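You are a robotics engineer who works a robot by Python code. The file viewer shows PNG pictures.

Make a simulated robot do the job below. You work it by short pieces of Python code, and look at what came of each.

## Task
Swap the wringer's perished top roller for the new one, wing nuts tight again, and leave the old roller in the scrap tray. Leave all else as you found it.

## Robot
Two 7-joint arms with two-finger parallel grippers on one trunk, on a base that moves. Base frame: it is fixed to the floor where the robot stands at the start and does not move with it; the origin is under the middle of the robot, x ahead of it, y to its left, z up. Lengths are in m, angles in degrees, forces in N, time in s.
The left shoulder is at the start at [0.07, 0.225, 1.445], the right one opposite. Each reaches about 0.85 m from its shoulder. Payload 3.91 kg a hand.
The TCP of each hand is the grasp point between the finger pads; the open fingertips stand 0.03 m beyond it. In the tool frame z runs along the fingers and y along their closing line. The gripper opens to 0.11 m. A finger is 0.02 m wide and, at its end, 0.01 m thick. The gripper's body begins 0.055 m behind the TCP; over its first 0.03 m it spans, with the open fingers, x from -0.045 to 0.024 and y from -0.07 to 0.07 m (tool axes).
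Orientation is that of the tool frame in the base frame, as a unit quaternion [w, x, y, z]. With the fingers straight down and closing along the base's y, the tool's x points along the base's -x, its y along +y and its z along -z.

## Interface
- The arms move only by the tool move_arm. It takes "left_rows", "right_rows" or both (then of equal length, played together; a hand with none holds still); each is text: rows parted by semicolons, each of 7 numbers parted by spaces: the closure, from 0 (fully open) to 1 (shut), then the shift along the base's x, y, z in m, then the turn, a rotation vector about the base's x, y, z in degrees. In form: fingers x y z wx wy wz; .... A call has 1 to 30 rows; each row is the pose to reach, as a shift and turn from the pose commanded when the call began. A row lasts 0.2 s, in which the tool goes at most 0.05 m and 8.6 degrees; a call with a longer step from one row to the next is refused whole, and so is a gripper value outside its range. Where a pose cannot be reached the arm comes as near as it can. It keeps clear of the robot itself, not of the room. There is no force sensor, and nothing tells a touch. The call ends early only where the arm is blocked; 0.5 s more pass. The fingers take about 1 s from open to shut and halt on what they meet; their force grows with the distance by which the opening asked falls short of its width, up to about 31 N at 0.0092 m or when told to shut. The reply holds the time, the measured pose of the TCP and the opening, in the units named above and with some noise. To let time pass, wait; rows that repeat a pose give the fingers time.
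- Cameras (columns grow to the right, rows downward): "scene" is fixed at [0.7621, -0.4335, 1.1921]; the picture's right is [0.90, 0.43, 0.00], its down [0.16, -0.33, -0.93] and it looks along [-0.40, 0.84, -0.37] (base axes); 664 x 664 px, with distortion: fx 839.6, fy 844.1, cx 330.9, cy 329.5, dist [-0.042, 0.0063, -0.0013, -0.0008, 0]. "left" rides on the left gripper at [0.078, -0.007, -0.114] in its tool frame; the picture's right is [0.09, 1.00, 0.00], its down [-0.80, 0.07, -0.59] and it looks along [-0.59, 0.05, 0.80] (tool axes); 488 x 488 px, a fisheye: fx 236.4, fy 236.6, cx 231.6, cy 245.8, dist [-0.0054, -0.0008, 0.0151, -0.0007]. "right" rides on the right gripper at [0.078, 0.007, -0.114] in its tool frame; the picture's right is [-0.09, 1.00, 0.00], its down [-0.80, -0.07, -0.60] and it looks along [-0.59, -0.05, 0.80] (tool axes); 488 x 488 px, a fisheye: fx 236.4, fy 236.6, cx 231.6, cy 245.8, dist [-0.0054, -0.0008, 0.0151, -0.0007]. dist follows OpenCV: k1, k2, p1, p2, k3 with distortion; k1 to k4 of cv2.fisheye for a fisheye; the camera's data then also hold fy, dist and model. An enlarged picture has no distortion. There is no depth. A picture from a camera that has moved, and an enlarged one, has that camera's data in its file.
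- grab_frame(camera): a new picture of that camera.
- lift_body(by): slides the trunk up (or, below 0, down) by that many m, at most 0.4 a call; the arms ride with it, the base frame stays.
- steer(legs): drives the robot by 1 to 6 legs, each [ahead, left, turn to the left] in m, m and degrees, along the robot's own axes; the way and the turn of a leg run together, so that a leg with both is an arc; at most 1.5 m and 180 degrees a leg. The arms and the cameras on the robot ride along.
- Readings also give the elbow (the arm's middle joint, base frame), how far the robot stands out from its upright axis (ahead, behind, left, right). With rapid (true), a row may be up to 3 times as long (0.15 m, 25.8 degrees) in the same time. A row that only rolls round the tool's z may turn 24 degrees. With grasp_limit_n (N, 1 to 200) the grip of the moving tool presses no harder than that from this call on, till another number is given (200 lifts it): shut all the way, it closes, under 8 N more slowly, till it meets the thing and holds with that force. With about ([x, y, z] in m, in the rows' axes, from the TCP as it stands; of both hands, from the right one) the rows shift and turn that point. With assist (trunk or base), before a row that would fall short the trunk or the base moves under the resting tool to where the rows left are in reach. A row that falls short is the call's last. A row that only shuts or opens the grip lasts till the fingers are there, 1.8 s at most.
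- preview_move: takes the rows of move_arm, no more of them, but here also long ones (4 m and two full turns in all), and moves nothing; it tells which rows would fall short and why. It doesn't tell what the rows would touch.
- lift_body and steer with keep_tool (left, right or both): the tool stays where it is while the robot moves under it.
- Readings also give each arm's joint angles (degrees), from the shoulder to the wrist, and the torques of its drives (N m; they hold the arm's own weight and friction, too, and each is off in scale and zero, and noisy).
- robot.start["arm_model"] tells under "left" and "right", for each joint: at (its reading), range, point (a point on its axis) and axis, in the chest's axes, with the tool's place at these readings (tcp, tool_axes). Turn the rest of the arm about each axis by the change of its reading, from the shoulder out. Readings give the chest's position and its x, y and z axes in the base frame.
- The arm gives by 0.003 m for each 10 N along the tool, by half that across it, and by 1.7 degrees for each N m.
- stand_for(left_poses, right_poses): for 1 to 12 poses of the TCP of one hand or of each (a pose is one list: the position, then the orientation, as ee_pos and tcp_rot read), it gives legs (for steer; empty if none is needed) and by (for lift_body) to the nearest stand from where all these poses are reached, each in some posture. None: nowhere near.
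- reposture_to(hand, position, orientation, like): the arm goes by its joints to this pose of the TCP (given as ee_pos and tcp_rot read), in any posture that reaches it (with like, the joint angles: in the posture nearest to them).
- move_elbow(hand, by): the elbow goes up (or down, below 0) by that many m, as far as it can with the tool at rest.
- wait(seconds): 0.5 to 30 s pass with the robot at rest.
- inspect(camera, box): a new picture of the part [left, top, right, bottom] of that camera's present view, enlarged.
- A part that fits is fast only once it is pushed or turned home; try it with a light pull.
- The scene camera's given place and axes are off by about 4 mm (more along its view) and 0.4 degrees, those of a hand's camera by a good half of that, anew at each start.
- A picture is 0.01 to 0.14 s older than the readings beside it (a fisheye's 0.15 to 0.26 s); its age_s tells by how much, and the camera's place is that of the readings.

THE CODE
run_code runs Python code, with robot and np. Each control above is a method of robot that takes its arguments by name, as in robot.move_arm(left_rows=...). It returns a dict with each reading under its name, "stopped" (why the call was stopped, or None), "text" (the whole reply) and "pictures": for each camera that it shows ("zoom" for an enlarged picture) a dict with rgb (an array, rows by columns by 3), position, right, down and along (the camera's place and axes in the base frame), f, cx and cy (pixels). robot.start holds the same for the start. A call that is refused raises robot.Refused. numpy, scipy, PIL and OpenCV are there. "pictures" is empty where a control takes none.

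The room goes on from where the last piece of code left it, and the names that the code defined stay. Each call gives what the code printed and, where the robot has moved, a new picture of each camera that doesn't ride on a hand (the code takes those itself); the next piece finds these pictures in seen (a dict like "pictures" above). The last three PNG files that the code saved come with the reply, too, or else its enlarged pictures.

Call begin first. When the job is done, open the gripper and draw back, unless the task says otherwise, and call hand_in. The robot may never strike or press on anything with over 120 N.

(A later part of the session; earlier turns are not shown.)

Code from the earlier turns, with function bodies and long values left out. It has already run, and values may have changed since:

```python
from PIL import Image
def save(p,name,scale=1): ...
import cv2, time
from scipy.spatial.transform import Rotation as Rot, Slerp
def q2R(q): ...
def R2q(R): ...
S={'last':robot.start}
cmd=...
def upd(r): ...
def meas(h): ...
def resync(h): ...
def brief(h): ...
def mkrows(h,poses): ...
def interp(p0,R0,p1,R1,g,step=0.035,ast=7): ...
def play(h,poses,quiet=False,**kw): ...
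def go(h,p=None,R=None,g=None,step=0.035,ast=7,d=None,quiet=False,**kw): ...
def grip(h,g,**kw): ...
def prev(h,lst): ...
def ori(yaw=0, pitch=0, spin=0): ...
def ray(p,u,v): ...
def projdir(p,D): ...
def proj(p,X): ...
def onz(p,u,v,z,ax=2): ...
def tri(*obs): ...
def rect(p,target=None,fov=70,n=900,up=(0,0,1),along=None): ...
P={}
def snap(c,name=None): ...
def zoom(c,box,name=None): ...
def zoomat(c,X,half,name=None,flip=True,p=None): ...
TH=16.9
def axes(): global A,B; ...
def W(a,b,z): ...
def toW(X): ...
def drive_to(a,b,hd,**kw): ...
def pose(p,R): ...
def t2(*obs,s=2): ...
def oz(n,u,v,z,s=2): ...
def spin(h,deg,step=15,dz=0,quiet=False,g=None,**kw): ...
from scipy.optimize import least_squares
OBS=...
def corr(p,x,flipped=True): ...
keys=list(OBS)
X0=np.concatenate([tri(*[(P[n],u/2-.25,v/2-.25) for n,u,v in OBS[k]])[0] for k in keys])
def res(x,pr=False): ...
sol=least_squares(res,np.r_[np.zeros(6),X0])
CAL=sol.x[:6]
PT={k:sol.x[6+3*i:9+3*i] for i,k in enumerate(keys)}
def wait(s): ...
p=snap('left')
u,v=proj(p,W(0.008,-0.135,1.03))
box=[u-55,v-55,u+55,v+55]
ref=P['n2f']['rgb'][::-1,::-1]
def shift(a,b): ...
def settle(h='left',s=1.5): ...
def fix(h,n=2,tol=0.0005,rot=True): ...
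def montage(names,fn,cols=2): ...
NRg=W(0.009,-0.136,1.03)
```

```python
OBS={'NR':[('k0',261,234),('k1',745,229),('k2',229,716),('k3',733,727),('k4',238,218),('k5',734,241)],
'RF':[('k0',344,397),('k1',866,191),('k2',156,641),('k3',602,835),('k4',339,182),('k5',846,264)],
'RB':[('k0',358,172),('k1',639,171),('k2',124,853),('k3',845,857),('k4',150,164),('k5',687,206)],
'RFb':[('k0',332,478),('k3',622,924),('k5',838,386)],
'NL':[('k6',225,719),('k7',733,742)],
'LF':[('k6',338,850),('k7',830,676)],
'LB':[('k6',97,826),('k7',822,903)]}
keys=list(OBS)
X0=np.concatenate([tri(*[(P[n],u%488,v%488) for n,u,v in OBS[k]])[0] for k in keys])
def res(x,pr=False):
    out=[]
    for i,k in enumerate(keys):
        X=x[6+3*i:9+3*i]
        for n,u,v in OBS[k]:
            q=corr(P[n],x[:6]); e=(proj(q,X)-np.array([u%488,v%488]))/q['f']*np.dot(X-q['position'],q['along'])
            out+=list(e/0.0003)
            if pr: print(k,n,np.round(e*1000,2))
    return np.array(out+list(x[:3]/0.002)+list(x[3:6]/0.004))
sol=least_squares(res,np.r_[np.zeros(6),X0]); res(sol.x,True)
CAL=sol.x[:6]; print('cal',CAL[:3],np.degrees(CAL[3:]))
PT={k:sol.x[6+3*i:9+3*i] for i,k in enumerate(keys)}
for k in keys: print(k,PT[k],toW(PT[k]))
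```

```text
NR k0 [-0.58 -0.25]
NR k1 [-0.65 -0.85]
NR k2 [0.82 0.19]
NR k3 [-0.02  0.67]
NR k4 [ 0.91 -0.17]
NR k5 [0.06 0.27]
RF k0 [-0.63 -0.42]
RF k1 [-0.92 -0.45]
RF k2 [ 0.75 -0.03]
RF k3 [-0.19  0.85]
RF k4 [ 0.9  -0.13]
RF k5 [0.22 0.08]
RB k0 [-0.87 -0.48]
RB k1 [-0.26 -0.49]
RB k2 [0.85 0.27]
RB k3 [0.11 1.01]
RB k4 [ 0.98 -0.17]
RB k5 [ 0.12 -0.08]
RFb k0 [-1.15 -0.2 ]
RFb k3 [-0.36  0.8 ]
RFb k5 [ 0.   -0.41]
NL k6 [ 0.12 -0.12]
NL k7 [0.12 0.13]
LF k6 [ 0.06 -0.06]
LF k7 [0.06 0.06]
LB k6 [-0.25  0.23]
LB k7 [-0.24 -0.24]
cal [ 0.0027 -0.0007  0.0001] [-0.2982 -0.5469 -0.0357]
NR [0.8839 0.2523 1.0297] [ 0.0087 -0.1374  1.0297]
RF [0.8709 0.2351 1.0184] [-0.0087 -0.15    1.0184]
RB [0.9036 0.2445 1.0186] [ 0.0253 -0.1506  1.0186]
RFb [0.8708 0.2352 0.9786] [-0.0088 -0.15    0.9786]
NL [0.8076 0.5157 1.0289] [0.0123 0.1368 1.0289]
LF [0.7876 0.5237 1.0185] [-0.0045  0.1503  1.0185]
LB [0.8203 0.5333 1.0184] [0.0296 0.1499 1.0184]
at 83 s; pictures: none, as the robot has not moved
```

```python
TH=16.15; C=np.array([0.8457,0.384,0]); axes()
ZB=1.0185
_zoomat=zoomat
def zl(X,half,name=None):
    z=corr(_zoomat('left',X,half),CAL)
    z['tp'],z['tR']=meas('left')
    if name: P[name]=z
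    return z
def zr(X,half,name=None):
    z=_zoomat('right',X,half)
    if name: P[name]=z
    return z
def T2W(v,h='left'):
    p,R=meas(h); return p+R.apply(v)
def mark(z,pts,col=(255,0,0),s=2):
    im=np.array(Image.fromarray(z['rgb']).resize((488*s,488*s),Image.LANCZOS))
    for X in pts:
        u,v=proj(z,X); cv2.drawMarker(im,(int(round((u+.5)*s-.5)),int(round((v+.5)*s-.5))),col,cv2.MARKER_CROSS,14,1)
    return Image.fromarray(im)
spin('left',-90,quiet=True)
go('left',W(0,-0.137,1.09),ori(TH,0,90))
grip('left',0.75); wait(1.5)
g=S['last']['left_finger_gap']
z=zl(T2W([0,0,0.02]),45,'tips')
mark(z,[T2W([sx*0.01,sy*g/2,0.03]) for sx in(-1,1) for sy in (-1,1)]).save('a.png')
prev('right',[(W(-0.25,-0.33,1.08),ori(TH+15,30)),(W(-0.17,-0.2,1.035),ori(TH+25,45))])
```

```text
left t 87.5 p [0.8836 0.2501 1.0893] err [-0.0002 -0.0023 -0.0007] rerr [ 0.  -0.3 -0.1] gap 0.1102 q [85.3, 18.7, -109.9, 26.5, -75.5, 16.6, 36.8] stop None
left t 89.7 p [0.8839 0.2524 1.0905] err [ 0.0001 -0.      0.0005] rerr [ 0.2 -0.5  0.1] gap 0.0275 q [85.4, 19.5, -109.4, 27.6, -75.5, 15.8, 37.0] stop None
every row is in reach
at 91 s; pictures: scene, a.png
```

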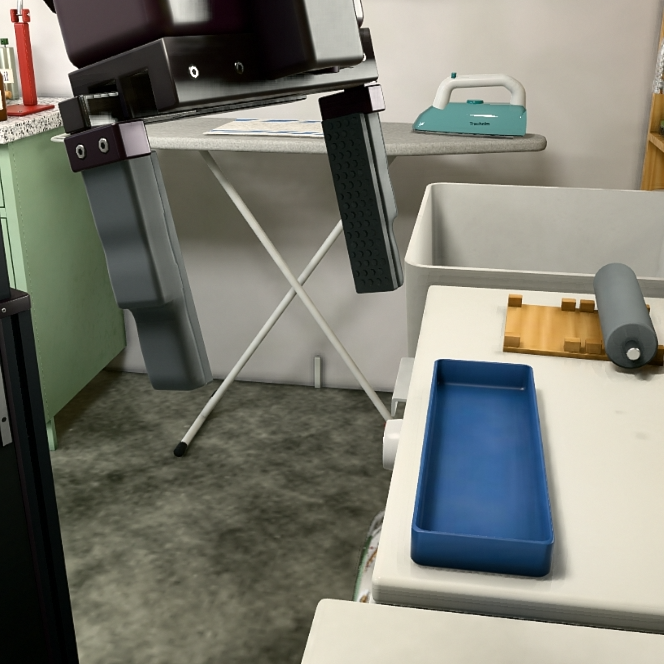

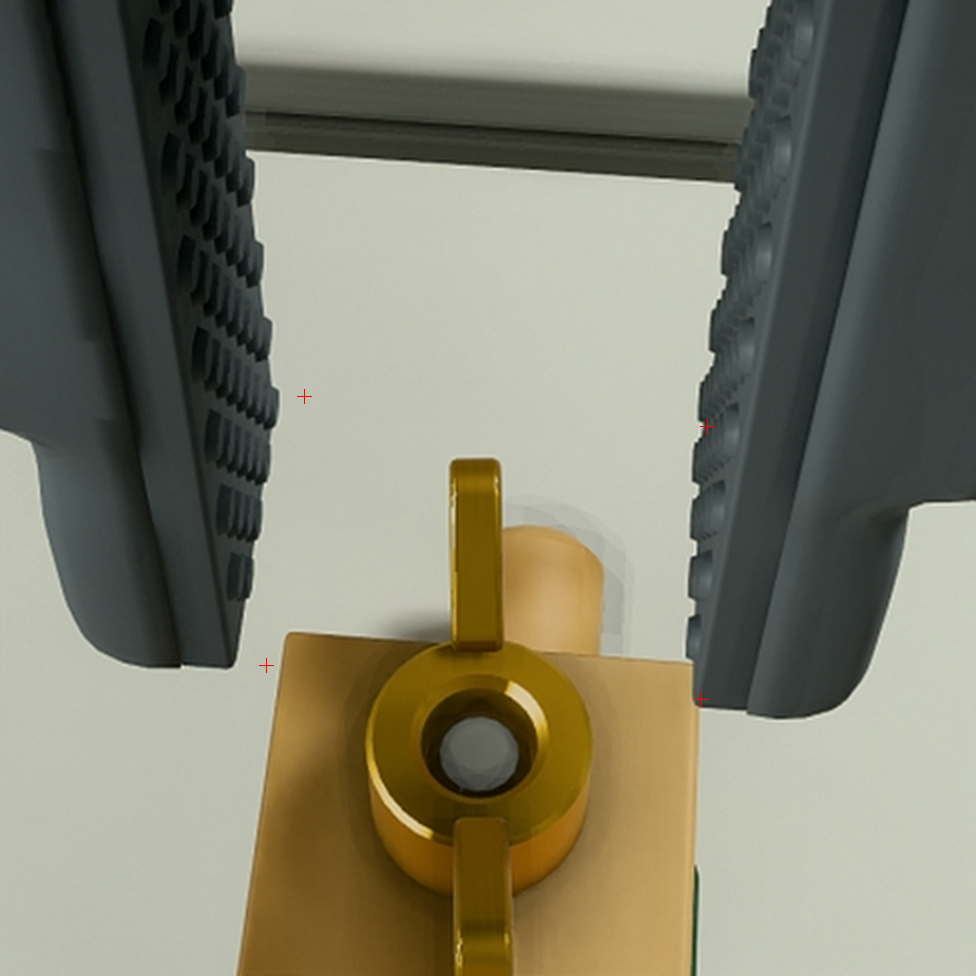

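```python
zt=P['tips']
raw=corr(zt,np.r_[-Rot.from_rotvec(CAL[3:]).inv().apply(CAL[:3]),-CAL[3:]])
def res2(x,pr=False):
    out=list(res(x[:-1]))
    q=corr(raw,x[:6]); e=[]
    for sy,uv in [(1,(233,667)),(-1,(697,707))]:
        X=zt['tp']+zt['tR'].apply([0.0098,sy*x[-1],0.03])
        e+=list((proj(q,X)-(np.array(uv)/2-.25))/q['f']*0.15)
    if pr: print(np.array(e)*1000)
    return np.array(out+list(np.array(e)/0.00007))
s2=least_squares(res2,np.r_[sol.x,0.0148]); res2(s2.x,True); print(s2.x[-1], np.std(res(s2.x[:-1]))*0.3, np.std(res(sol.x))*0.3)
CAL=s2.x[:6]; print('cal',CAL[:3],np.degrees(CAL[3:]))
PT={k:s2.x[6+3*i:9+3*i] for i,k in enumerate(keys)}
for k in keys: print(k,PT[k],toW(PT[k]))
go('right',W(-0.25,-0.33,1.08),ori(TH+15,30));go('right',W(-0.17,-0.2,1.035),ori(TH+25,45))
wait(1.5)
p=snap('right'); save(rect(p,W(0,-0.05,1.03),fov=90),'a.png')
z=zr(W(0,-0.137,1.04),35,'r3'); save(z,'b.png',2)
```

```text
[ 0.186   0.1095  0.1997 -0.119 ]
0.014727981223447097 0.5915984696474677 0.500317235187044
cal [-0.0008 -0.0004 -0.0001] [-0.3567  0.3231  0.187 ]
NR [0.8839 0.2523 1.0308] [ 0.     -0.1372  1.0308]
RF [0.8711 0.2352 1.0195] [-0.017  -0.15    1.0195]
RB [0.9036 0.2446 1.0199] [ 0.0169 -0.15    1.0199]
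RFb [0.8711 0.2354 0.9796] [-0.0169 -0.1498  0.9796]
NL [0.8071 0.5159 1.0301] [-0.0004  0.1374  1.0301]
LF [0.7873 0.5237 1.0195] [-0.0172  0.1505  1.0195]
LB [0.8199 0.5334 1.0196] [0.0168 0.1507 1.0196]
right t 93.0 p [ 0.7002 -0.0005  1.0792] err [ 0.0028  0.002  -0.0008] rerr [-0.1  0.1  0.2] gap 0.1102 q [8.3, -6.8, -20.1, 98.3, -35.0, -78.0, 15.0] stop None
right t 94.6 p [0.7383 0.1454 1.0362] err [0.0003 0.0008 0.0012] rerr [-0.5  0.1 -0.1] gap 0.1102 q [20.2, -6.3, -43.0, 75.2, -17.7, -47.2, 13.8] stop None
at 96 s; pictures: scene, a.png, b.png
```

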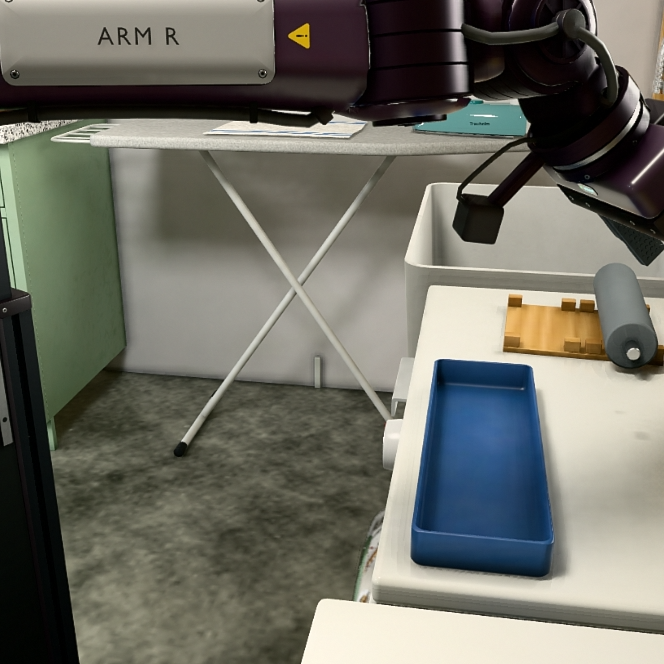

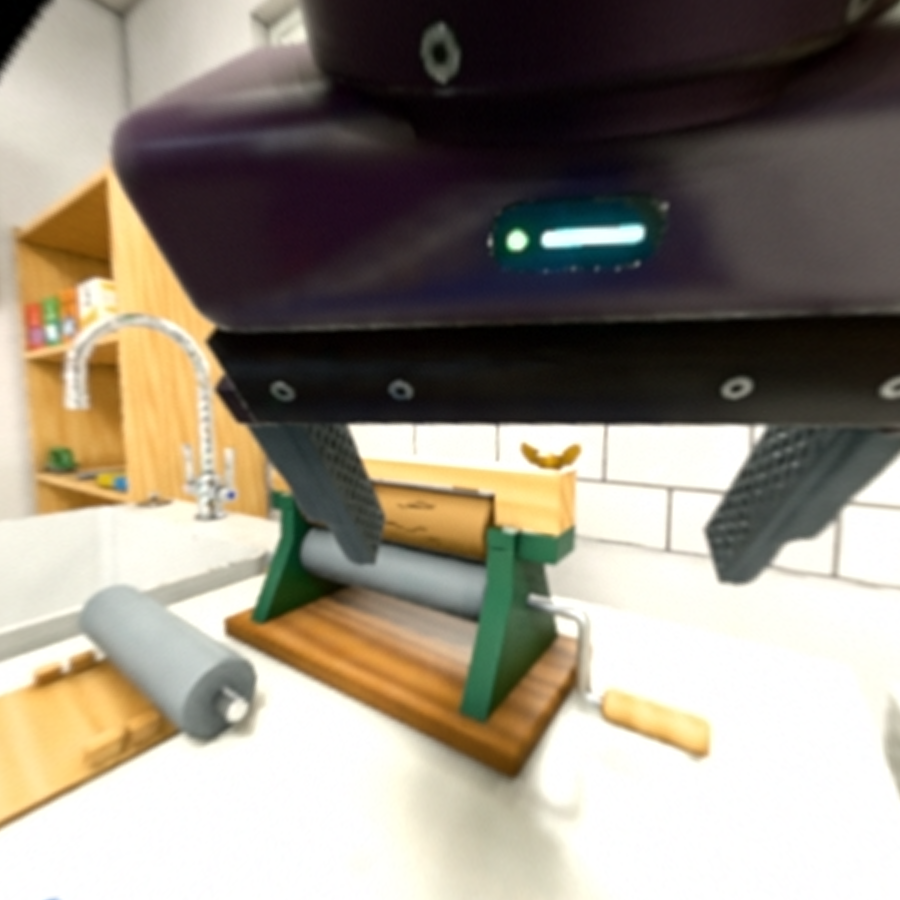

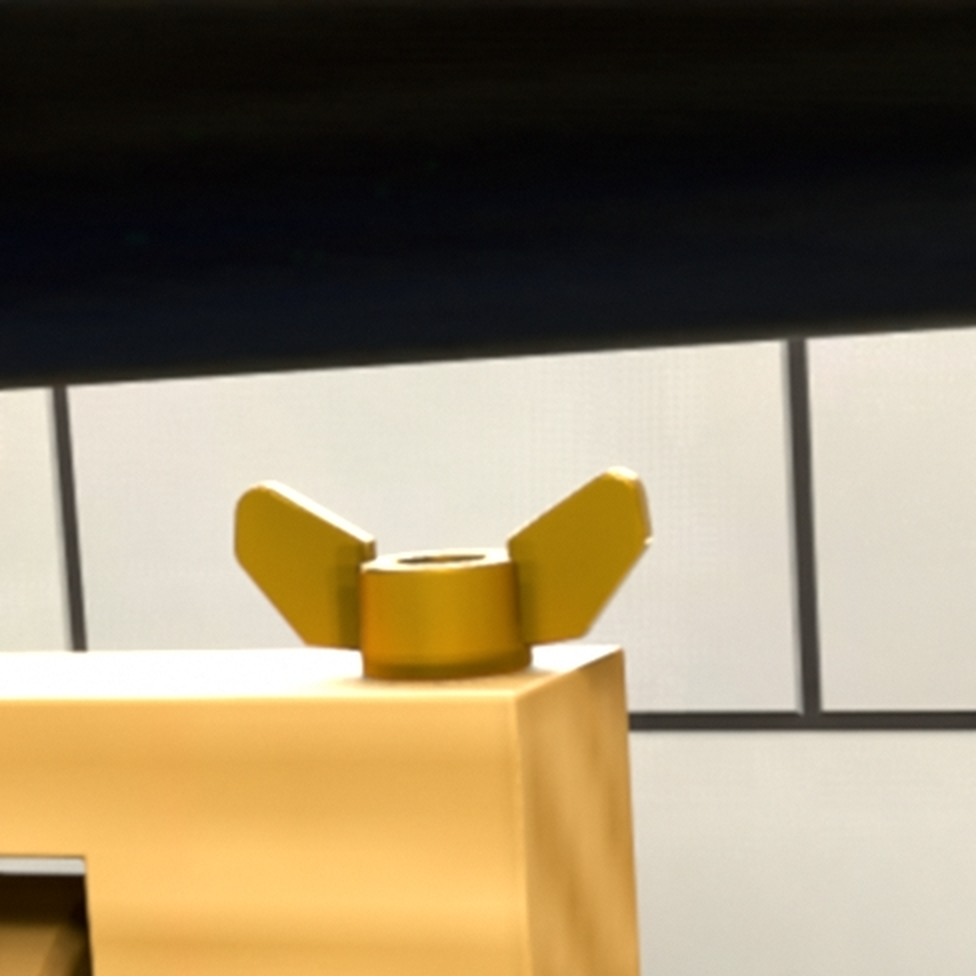

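```python
ZB=1.0195
go('right',W(-0.165,-0.2,1.06),ori(TH+25,57))
grip('left',0.68,quiet=True)
spin('left',174.5)
go('left',W(0,-0.137,1.06),step=0.015);fix('left')
go('left',W(0,-0.137,1.052),step=0.005);wait(1.5);brief('left')
def both(X,fn='a.png',hl=42,hr=32,nl='L',nr='R'):
    zl(T2W([0,0,0.022]),hl,nl); zr(X,hr,nr)
    a=np.array(mark(P[nl],[T2W([0,0,0.03]),T2W([0,0,0.021])],s=1)) 
    Image.fromarray(np.hstack([a,P[nr]['rgb']])).resize((1464,732),Image.LANCZOS).save(fn)
both(W(0,-0.137,1.035))
```

```text
right t 97.0 p [0.7448 0.1466 1.0594] err [ 0.002   0.0006 -0.0006] rerr [-0.1 -0.1  0.1] gap 0.1102 q [17.1, -3.3, -43.4, 79.3, -14.5, -34.9, 11.6] stop None
left t 100.6 p [0.8838 0.2518 1.0895] err [-0.     -0.0006 -0.0005] rerr [-0.3  0.5 -0.2] gap 0.0357 q [91.4, 19.2, -130.1, 36.1, -65.1, 32.2, -125.1] stop None
left t 101.7 p [0.8851 0.2534 1.0603] err [0.0013 0.001  0.0003] rerr [-0.3  0.5 -0. ] gap 0.0357 q [87.0, 16.6, -131.8, 31.0, -62.0, 34.0, -124.6] stop None
left t 107.2 p [0.8844 0.2529 1.0608] err [0.0006 0.0005 0.0008] rerr [-0.   0.  -0.1] gap 0.0357 q [87.6, 17.8, -130.6, 33.2, -61.9, 31.9, -124.2] stop None
left t 108.0 p [0.8832 0.2521 1.0527] err [-0.0006 -0.0003  0.0007] rerr [-0.1  0.1 -0.1] gap 0.0357 q [86.5, 17.3, -131.0, 32.0, -61.1, 32.2, -124.1] stop None
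left t 109.5 p [0.8833 0.2522 1.0529] err [-0.0005 -0.0002  0.0009] rerr [-0.   0.  -0.1] gap 0.0357 q [86.5, 17.3, -131.0, 32.0, -61.1, 32.2, -124.1] stop None
at 110 s; pictures: scene, a.png
```

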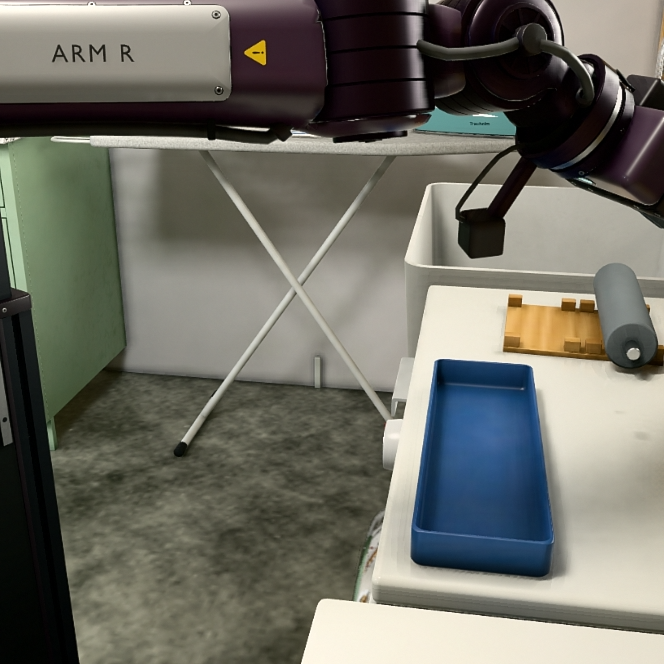

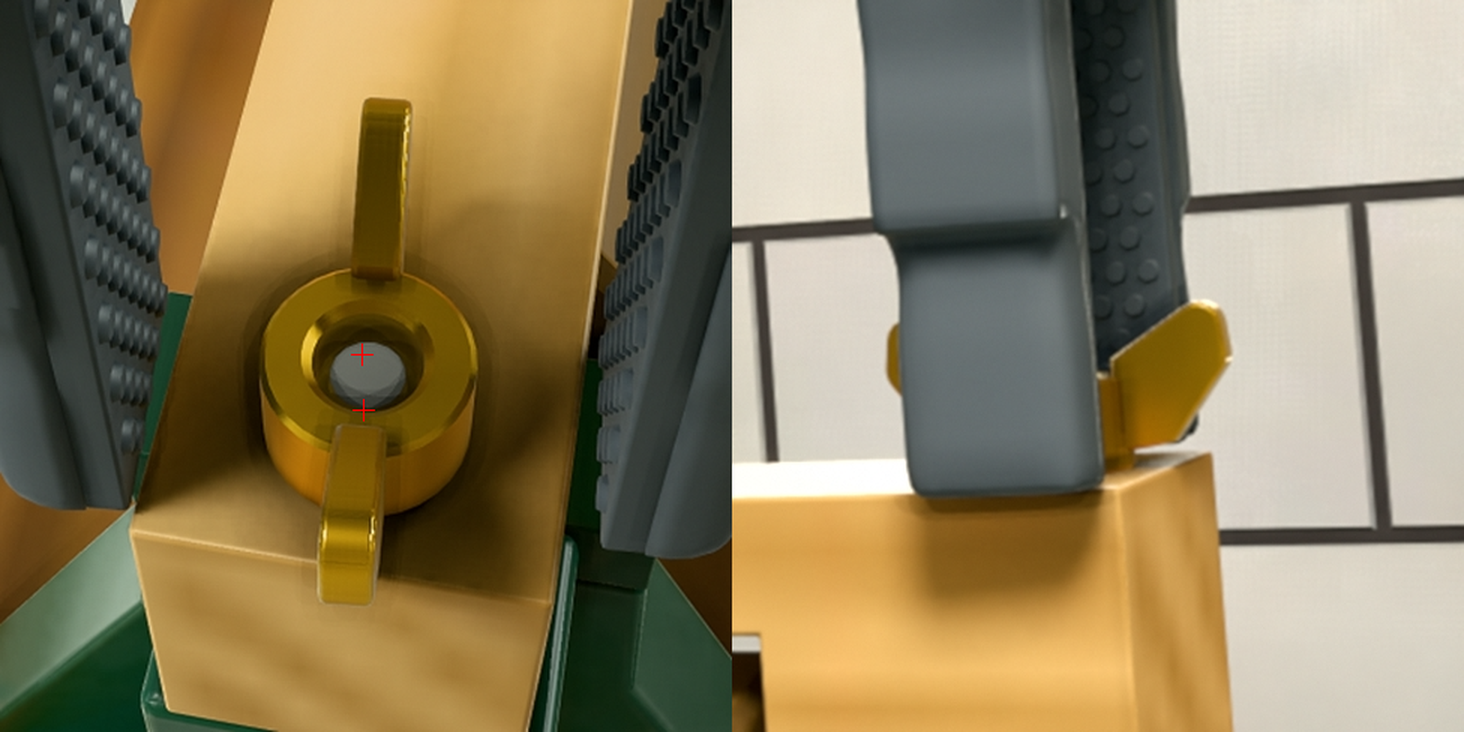

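```python
grip('left',1.0); wait(1.0); brief('left'); print(S['last']['left_joint torques'])
both(W(0,-0.137,1.035),'a.png')
spin('left',-45,step=5); wait(1.0); brief('left'); print(S['last']['left_joint torques'])
both(W(0,-0.137,1.035),'b.png')
```

```text
left t 110.5 p [0.8829 0.2518 1.0528] err [-0.0009 -0.0006  0.0008] rerr [-0.2 -0.   0.3] gap 0.0161 q [86.3, 17.0, -131.1, 31.4, -61.2, 32.6, -123.9] stop None
left t 111.5 p [0.8829 0.2518 1.0528] err [-0.0009 -0.0006  0.0008] rerr [-0.2 -0.   0.3] gap 0.0161 q [86.3, 17.0, -131.1, 31.4, -61.2, 32.7, -123.9] stop None
[20.85, 0.88, 3.57, -4.85, 0.22, -0.32, -0.01]
left t 113.7 p [0.8831 0.2518 1.053 ] err [-0.0007 -0.0006  0.001 ] rerr [0.  0.1 0. ] gap 0.0161 q [82.0, 14.1, -121.3, 20.8, -68.8, 27.3, -89.5] stop None
left t 114.7 p [0.8832 0.2519 1.053 ] err [-0.0006 -0.0005  0.001 ] rerr [-0.1  0.2  0.2] gap 0.0161 q [81.5, 12.8, -123.4, 18.5, -68.7, 29.8, -89.5] stop None
[22.19, 1.58, 1.75, -4.54, 0.9, -0.57, 0.0]
at 115 s; pictures: scene, a.png, b.png
```

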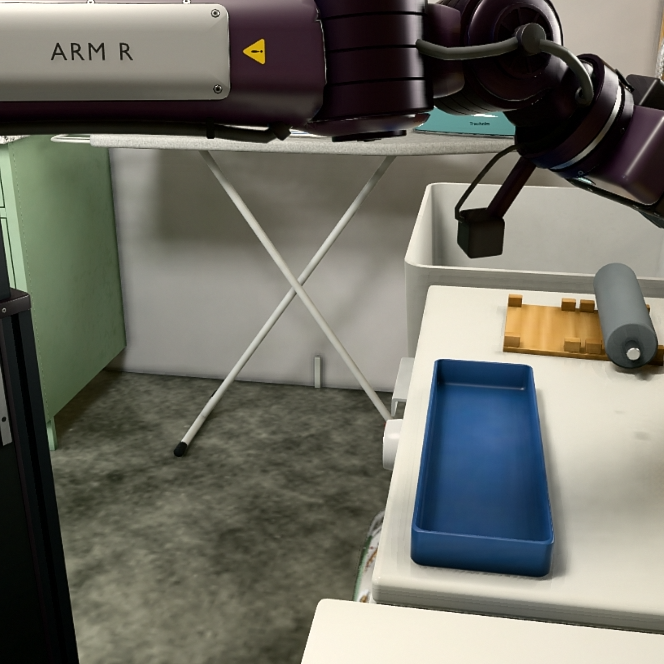

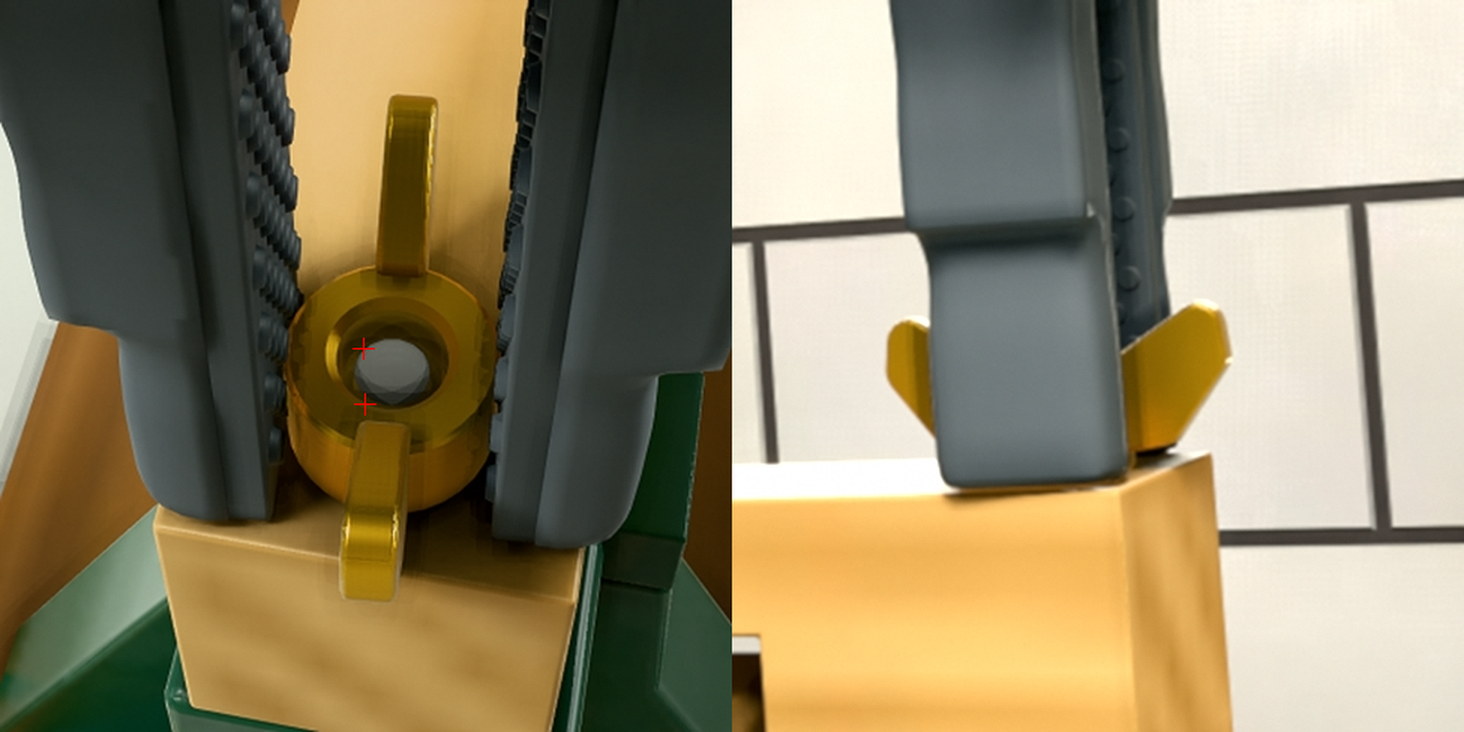

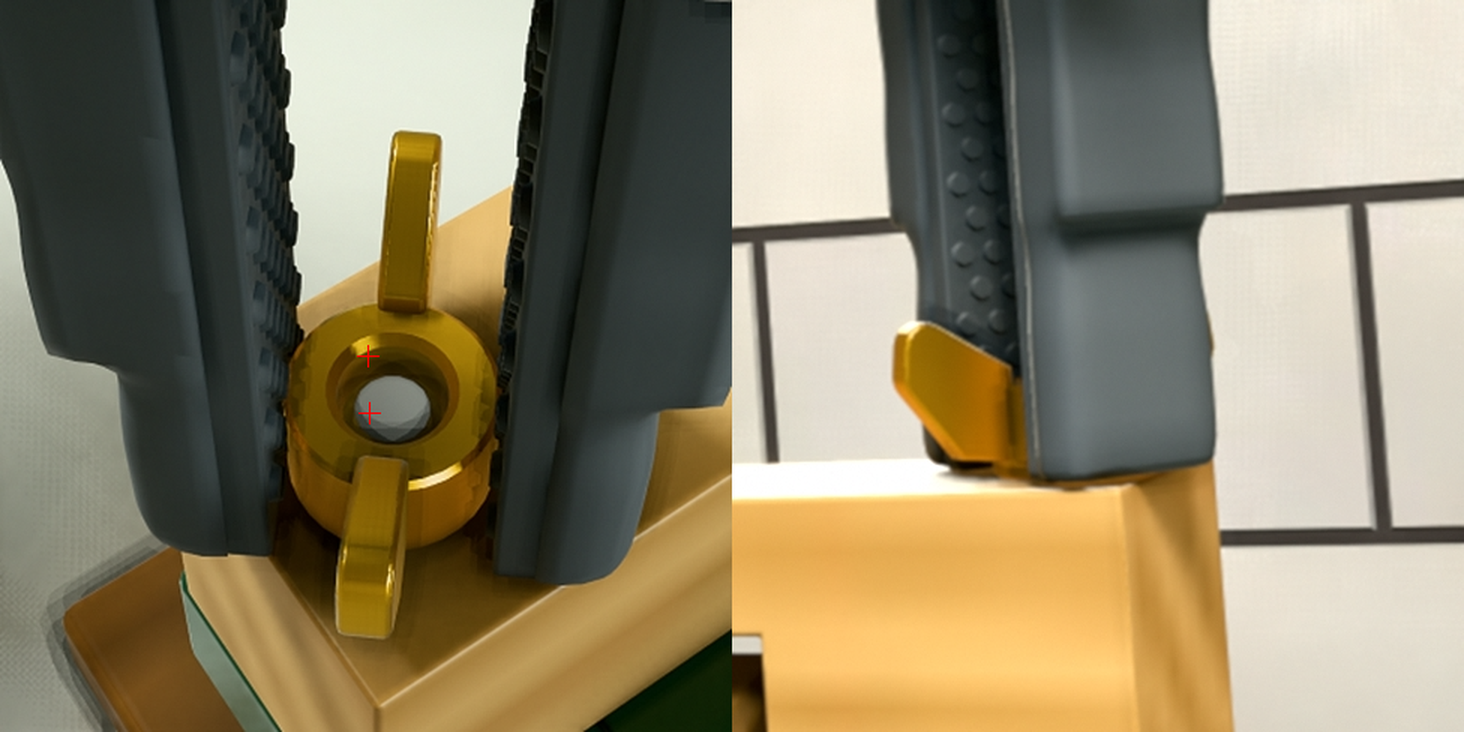

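```python
spin('left',-135,step=10); wait(0.5); print(S['last']['left_joint torques'])
both(W(0,-0.137,1.035),'a.png')
grip('left',0.68)
go('left',d=[0,0,0.03],step=0.015); wait(1.0)
z=zr(W(0,-0.137,1.035),20,'h1'); save(z,'b.png',2)
```

```text
left t 117.9 p [0.8831 0.2531 1.0531] err [-0.0007  0.0007  0.0011] rerr [-0.2  0.5  0.4] gap 0.016 q [82.3, 13.5, -124.6, 20.2, -67.9, 30.7, 46.8] stop None
[21.49, 0.73, 2.48, -4.35, 1.04, -0.62, 0.06]
left t 120.3 p [0.8838 0.2508 1.0518] err [-0.     -0.0016 -0.0002] rerr [-0.   0.2  0.3] gap 0.0346 q [82.7, 14.9, -121.9, 22.7, -68.2, 27.4, 46.9] stop None
left t 122.0 p [0.885  0.2531 1.0829] err [0.0012 0.0007 0.0009] rerr [-0.   0.2  0.3] gap 0.0346 q [86.6, 18.2, -118.4, 28.6, -71.7, 23.8, 46.7] stop None
at 123 s; pictures: scene, a.png, b.png
```

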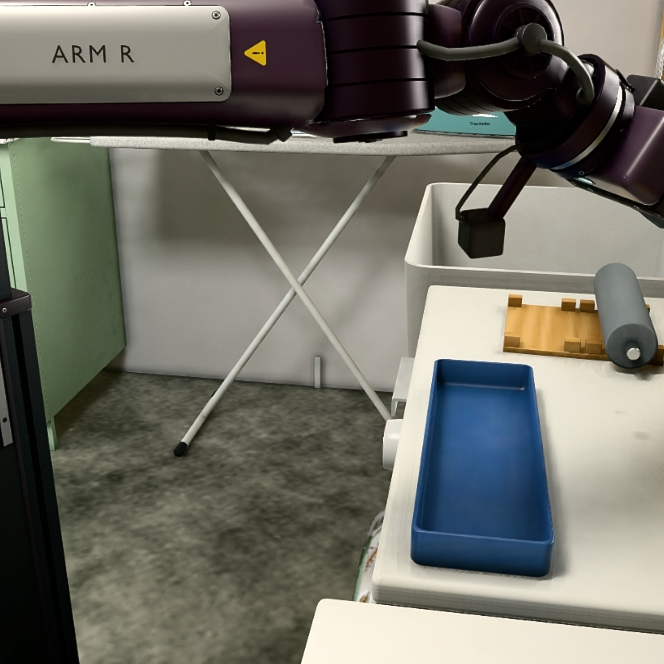

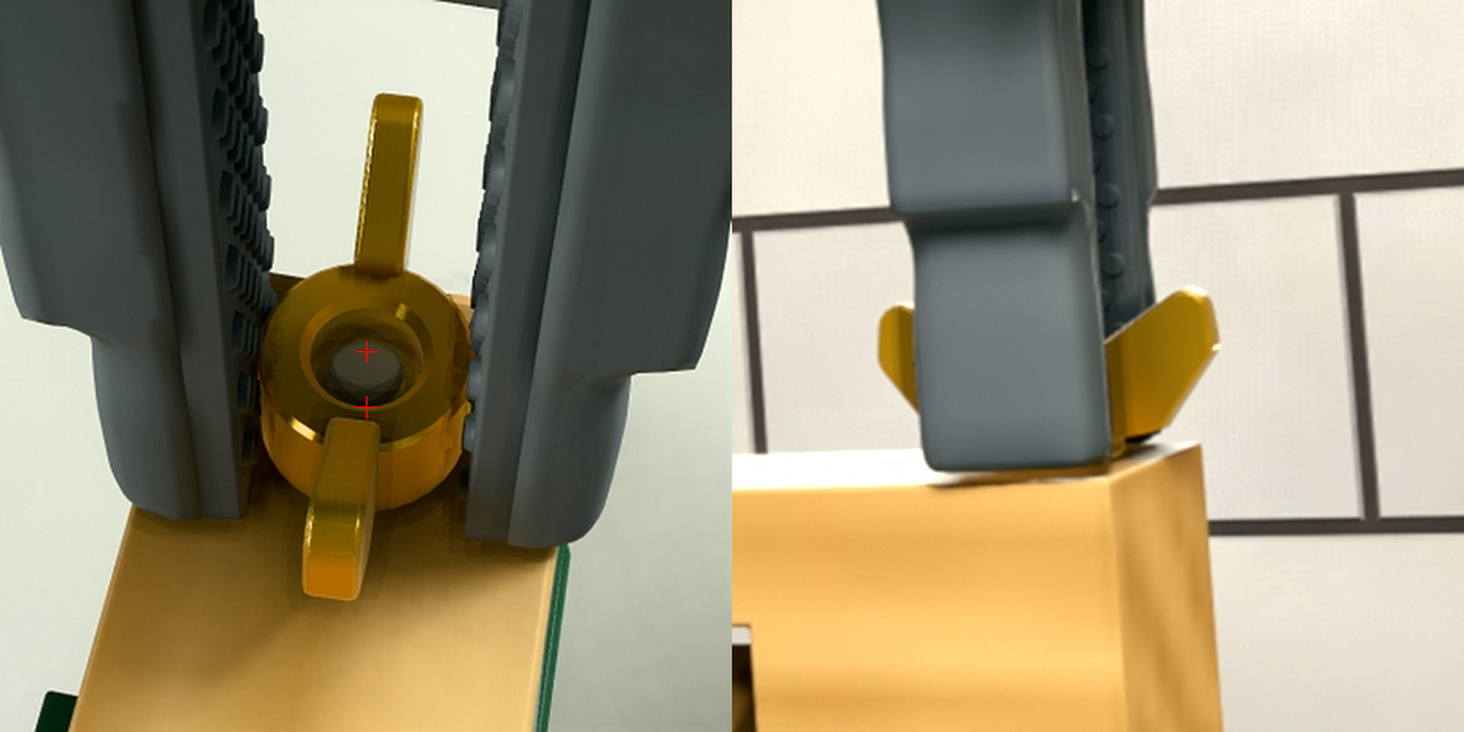

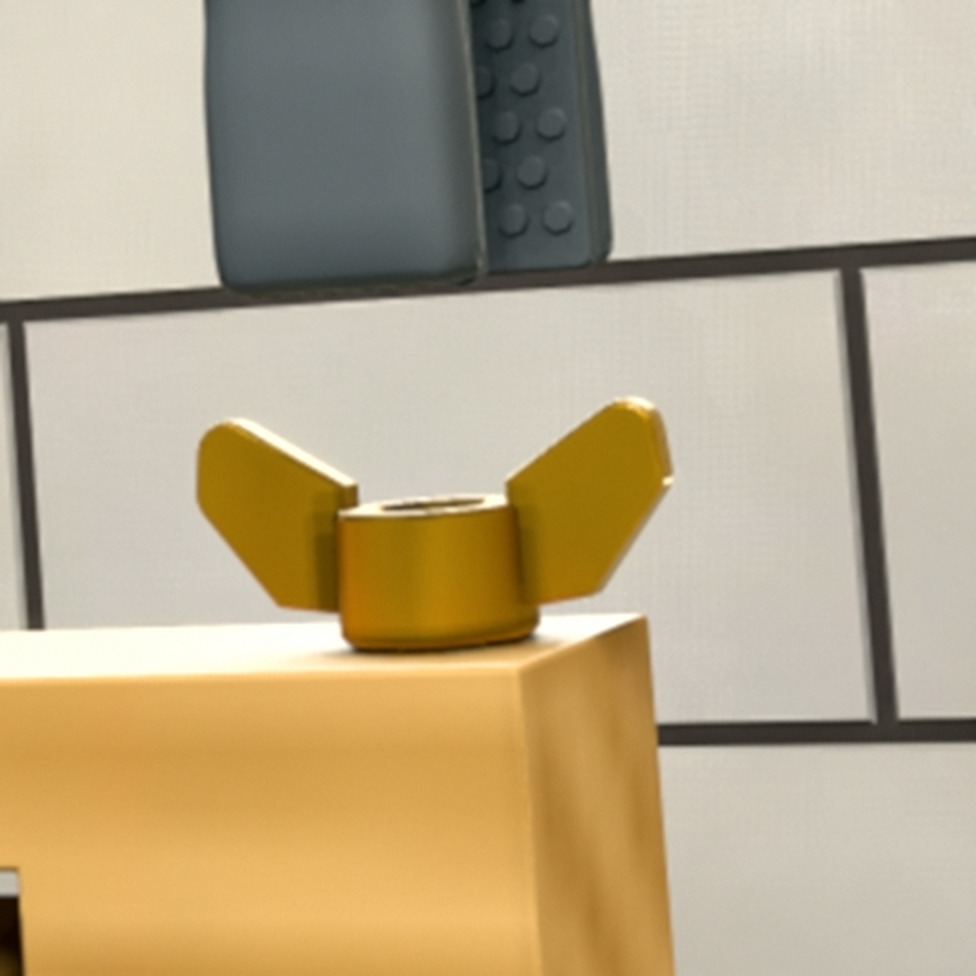

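```python
def setbox(X,half=24):
    p=snap('right'); u,v=proj(p,X); S['box']=[int(u-half),int(v-half),int(u-half)+2*half,int(v-half)+2*half]; S['boxX']=np.array(X)
def flip(z):
    z=dict(z); h,w=z['rgb'].shape[:2]
    z['rgb']=z['rgb'][::-1,::-1].copy(); z['right']=-np.array(z['right']); z['down']=-np.array(z['down']); z['cx']=w-1-z['cx']; z['cy']=h-1-z['cy']; return z
def side(name='R'):
    z=flip(zoom('right',S['box'])); P[name]=z; return z
def wingtop(z):
    hsv=cv2.cvtColor(z['rgb'],cv2.COLOR_RGB2HSV)
    m=((hsv[...,0]>14)&(hsv[...,0]<35)&(hsv[...,1]>130)&(hsv[...,2]>60)).astype(np.uint8)
    m=cv2.morphologyEx(m,cv2.MORPH_OPEN,np.ones((3,3)))
    rows=np.where(m.sum(1)>=4)[0]
    d=np.dot(S['boxX']-z['position'],z['along'])
    return (244-rows[0])/z['f']*d*1000
setbox(W(0,-0.137,1.035))
S['h0']=wingtop(side()); print(S['h0'])
def stroke(zg,deg=-180,dz=0.0006,pull=0.003,xy=None,name='R'):
    # starts raised and open; ends still holding
    spin('left',-deg,step=22,quiet=True)
    p=cmd['left']['p'].copy() if xy is None else np.array(xy); p[2]=zg
    go('left',p+[0,0,0.008],step=0.015,quiet=True); go('left',p,step=0.004,quiet=True)
    r=grip('left',1.0,quiet=True); gap=r['left_finger_gap']
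    r=spin('left',deg,step=12,quiet=True)
    if r['stopped']: return None
    go('left',d=[0,0,dz],quiet=True); wait(0.5); h=wingtop(side(name)); tq=S['last']['left_joint torques']; hp=None
    if pull:
        go('left',d=[0,0,pull],quiet=True); wait(0.5); hp=wingtop(side(name+'p'))
    print('gap',gap,S['last']['left_finger_gap'],'h %.2f'%(h-S['h0']),'pulled',None if hp is None else round(hp-S['h0'],2),'tq',tq[4:],'z',S['last']['left_ee_pos'][2])
    return h,hp
def letgo(pull=0.003):
    if pull: go('left',d=[0,0,-pull],quiet=True)
    grip('left',0.68,quiet=True); go('left',d=[0,0,0.028],step=0.02,quiet=True)
zg=1.0527
for i in range(3):
    h,hp=stroke(zg,name='s%d'%i)
    if hp-h>1.5: print('free'); break
    letgo(); zg=1.0527+(h-S['h0'])/1000
wait(0.5); side('R'); print(wingtop(P['R'])-S['h0'])
montage(['s0','s%d'%i,'s%dp'%i,'R'],'a.png')
```

```text
7.524051002219054
gap 0.0158 0.0157 h 0.17 pulled 0.34 tq [1.3, -0.14, -0.03] z 1.0509
gap 0.0161 0.0157 h 0.52 pulled 0.68 tq [1.71, -0.09, -0.09] z 1.0546
gap 0.0154 0.0154 h 1.04 pulled 1.03 tq [1.0, -0.26, -0.03] z 1.0545
1.366377675970381
at 165 s; pictures: scene, a.png
```

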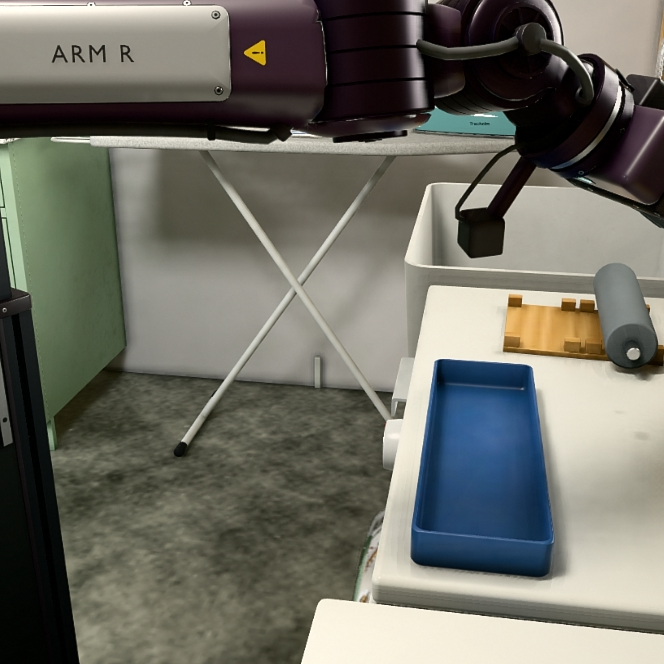

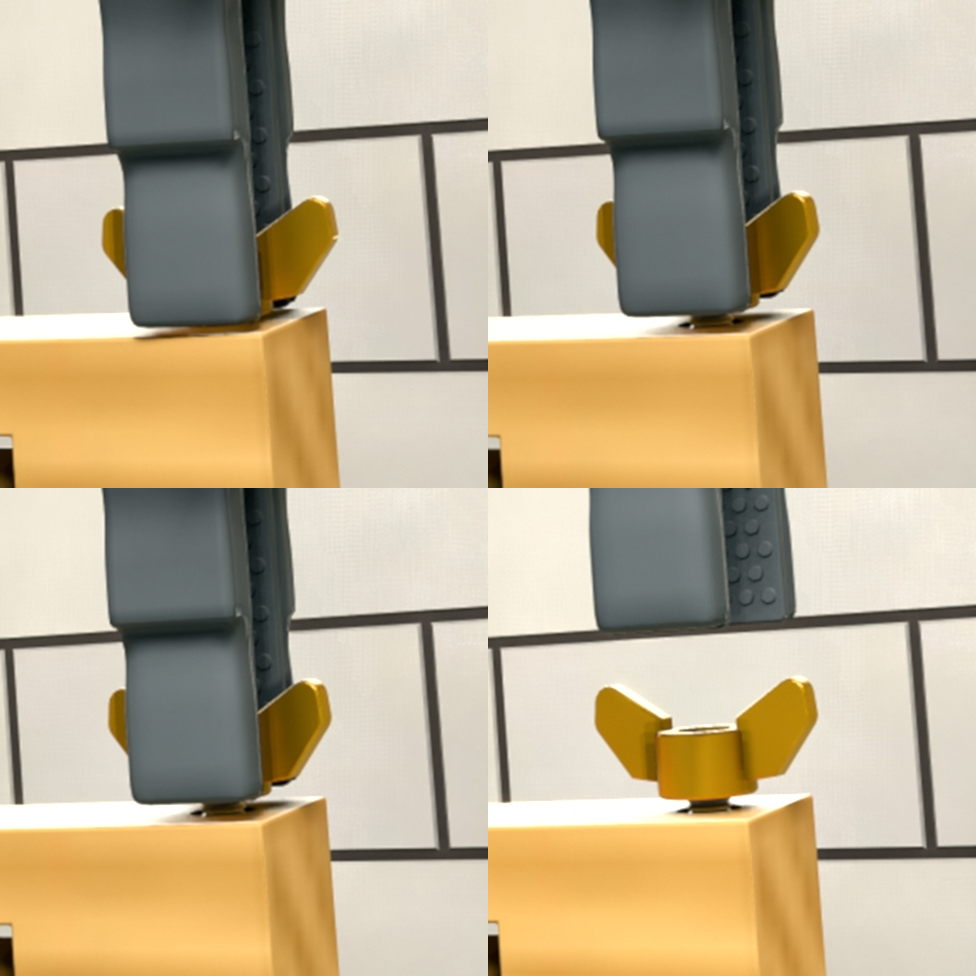

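```python
# camera mount in the tool frame, free of reading noise
def mount_nom():
    a=np.radians(36.3);y=np.radians(-5)
    M=Rot.from_euler('z',y).as_matrix()@np.array([[0,1,0],[-np.cos(a),0,-np.sin(a)],[-np.sin(a),0,np.cos(a)]]).T
    return np.array([0.078,-0.007,-0.114]),M
mp,mM=mount_nom(); print(mM.T)
samples=[]
def zown(box,name=None):
    z=flip(zoom('left',box))
    p,R=meas('left'); samples.append((R.inv().apply(z['position']-p),R.inv().apply(z['along']),R.inv().apply(-z['right'])))
    t=dict(z); t['position']=mp.copy(); t['right']=-mM[:,0]; t['down']=-mM[:,1]; t['along']=mM[:,2]
    t=corr(t,CAL)
    z=corr(z,CAL); z['tool']=t
    if name: P[name]=z
    return z
cam0=dict(snap('left')); cam0.update(position=mp,right=mM[:,0],down=mM[:,1],along=mM[:,2])
def boxT(v,half):
    u,w=proj(cam0,v); u=int(u-half);w=int(w-half); return [u,w,u+2*half,w+2*half]
z=zown(boxT([0,0,0.04],42),'L'); print(samples[-1],boxT([0,0,0.04],42))
mark(z['tool'],[[0,0,0.03],[0,0,0.049],[0.02,0,0.04],[-0.02,0,0.04],[0.0098,0.0187,0.03],[0.0098,-0.0187,0.03]]).save('a.png'); brief('left')
```

```text
[[ 0.0872  0.9962  0.    ]
 [-0.8029  0.0702 -0.592 ]
 [-0.5898  0.0516  0.8059]]
(array([ 0.0762, -0.0049, -0.1127]), array([-0.5935,  0.0507,  0.8032]), array([0.0885, 0.9961, 0.0025])) [189, 165, 273, 249]
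left t 164.9 p [0.8855 0.253  1.0828] err [0.0017 0.0006 0.001 ] rerr [-0.3  0.4 -0.2] gap 0.0355 q [85.3, 16.6, -116.4, 23.9, -73.5, 23.5, 43.0] stop None
at 165 s; pictures: a.png
```

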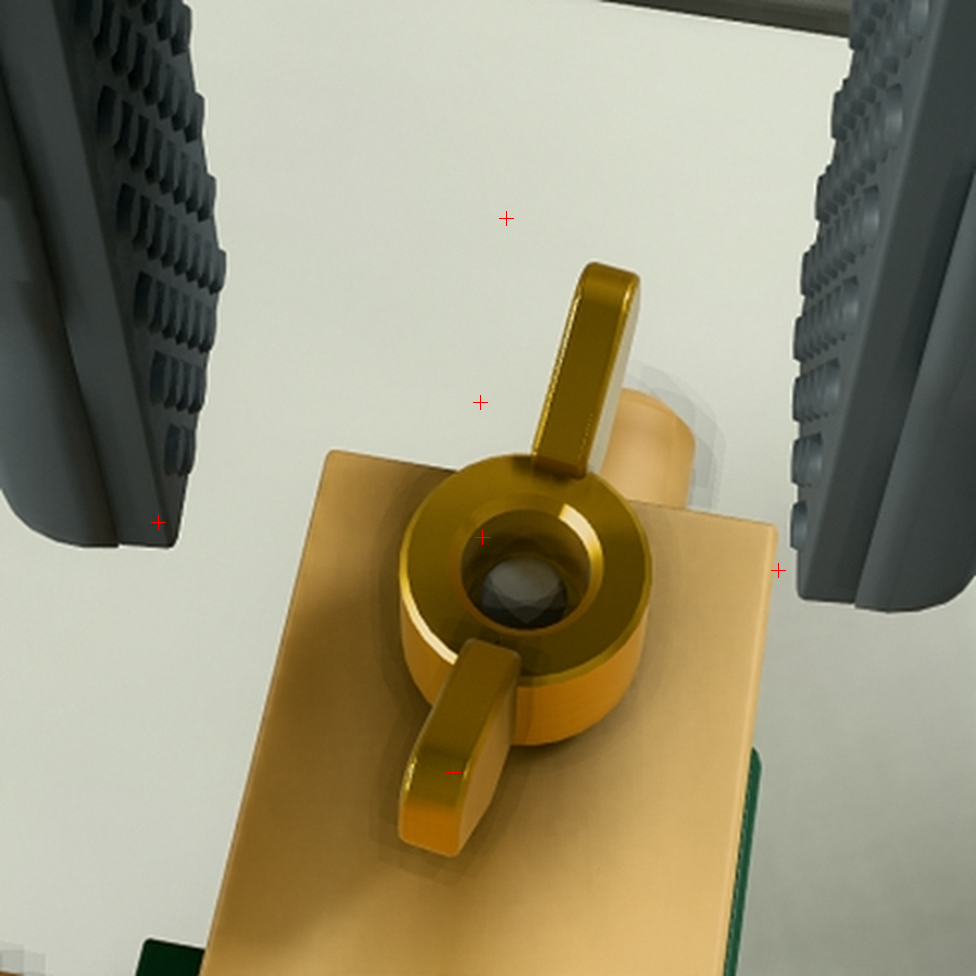

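```python
t0=dict(P['L']); t0.update(position=mp.copy(),right=-mM[:,0],down=-mM[:,1],along=mM[:,2])
def rt(x):
    q=corr(t0,np.r_[x,CAL[3:]]); e=[]
    for sy,uv in [(1,(177,547)),(-1,(799,598))]:
        e+=list(proj(q,[0.0098,sy*0.0187,0.03])-(np.array(uv)/2-.25))
    return np.r_[e,(x-CAL[:3])/0.003]
st=least_squares(rt,CAL[:3]); print(st.x,st.fun); CALT=np.r_[st.x,CAL[3:]]
def zown(box,name=None):
    z=flip(zoom('left',box))
    t=dict(z); t['position']=mp.copy(); t['right']=-mM[:,0]; t['down']=-mM[:,1]; t['along']=mM[:,2]
    t=corr(t,CALT); z=corr(z,CAL); z['tool']=t; z['cp']=cmd['left']['p'].copy(); z['cR']=cmd['left']['R']
    if name: P[name]=z
    return z
def ot(n,u,v,zt,s=1): return onz(P[n]['tool'],(u+.5)/s-.5,(v+.5)/s-.5,zt)
BOXN=boxT([0,0,0.024],42)
def own(name,pts=[[0,0,0.021]]):
    z=zown(BOXN,name); P[name+'m']={'rgb':np.array(mark(z['tool'],pts,s=1))}; return z
spin('left',13,quiet=True); go('left',d=-0.001*A,quiet=True)
def stroke(zg,deg=-183,back=180,dz=0.0006,pull=0.003,name='R',step=12):
    spin('left',back,step=22,quiet=True)
    p=cmd['left']['p'].copy(); p[2]=zg
    go('left',p+[0,0,0.008],step=0.015,quiet=True); go('left',p,step=0.004,quiet=True); wait(0.5)
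    own(name+'o')
    r=grip('left',1.0,quiet=True); gap=r['left_finger_gap']
    r=spin('left',deg,step=step,quiet=True)
    if r['stopped']: return None
    go('left',d=[0,0,dz],quiet=True); wait(0.5); h=wingtop(side(name)); tq=S['last']['left_joint torques']; hp=None
    own(name+'e')
    if pull:
        go('left',d=[0,0,pull],quiet=True); wait(0.5); hp=wingtop(side(name+'p'))
    print('gap',gap,S['last']['left_finger_gap'],'h %.2f'%(h-S['h0']),'pulled',None if hp is None else round(hp-S['h0'],2),'tq',tq[4:],'z',S['last']['left_ee_pos'][2],'q7',S['last']['left_joint angles'][6])
    return h,hp
nh=4; names=[]
for i in range(3):
    h,hp=stroke(1.052+nh*0.000625,name='s%d'%i); nh+=1; names+=['s%dom'%i,'s%dem'%i,'s%dp'%i]
    if hp-h>1.5: print('free'); break
    letgo()
montage(names,'a.png',3)
```

```text
[0.0004 0.0012 0.0002] [-0.0464  0.4847  0.0301 -0.4983  0.3945  0.512   0.1042]
gap 0.0159 0.0159 h 1.71 pulled 2.18 tq [1.12, 0.27, -0.02] z 1.0557 q7 35.5
gap 0.0159 0.0158 h 2.57 pulled 2.73 tq [1.62, 0.0, 0.04] z 1.0561 q7 38.4
gap 0.0157 0.0156 h 3.24 pulled 3.41 tq [1.26, 0.47, -0.02] z 1.0556 q7 40.9
at 211 s; pictures: scene, a.png
```

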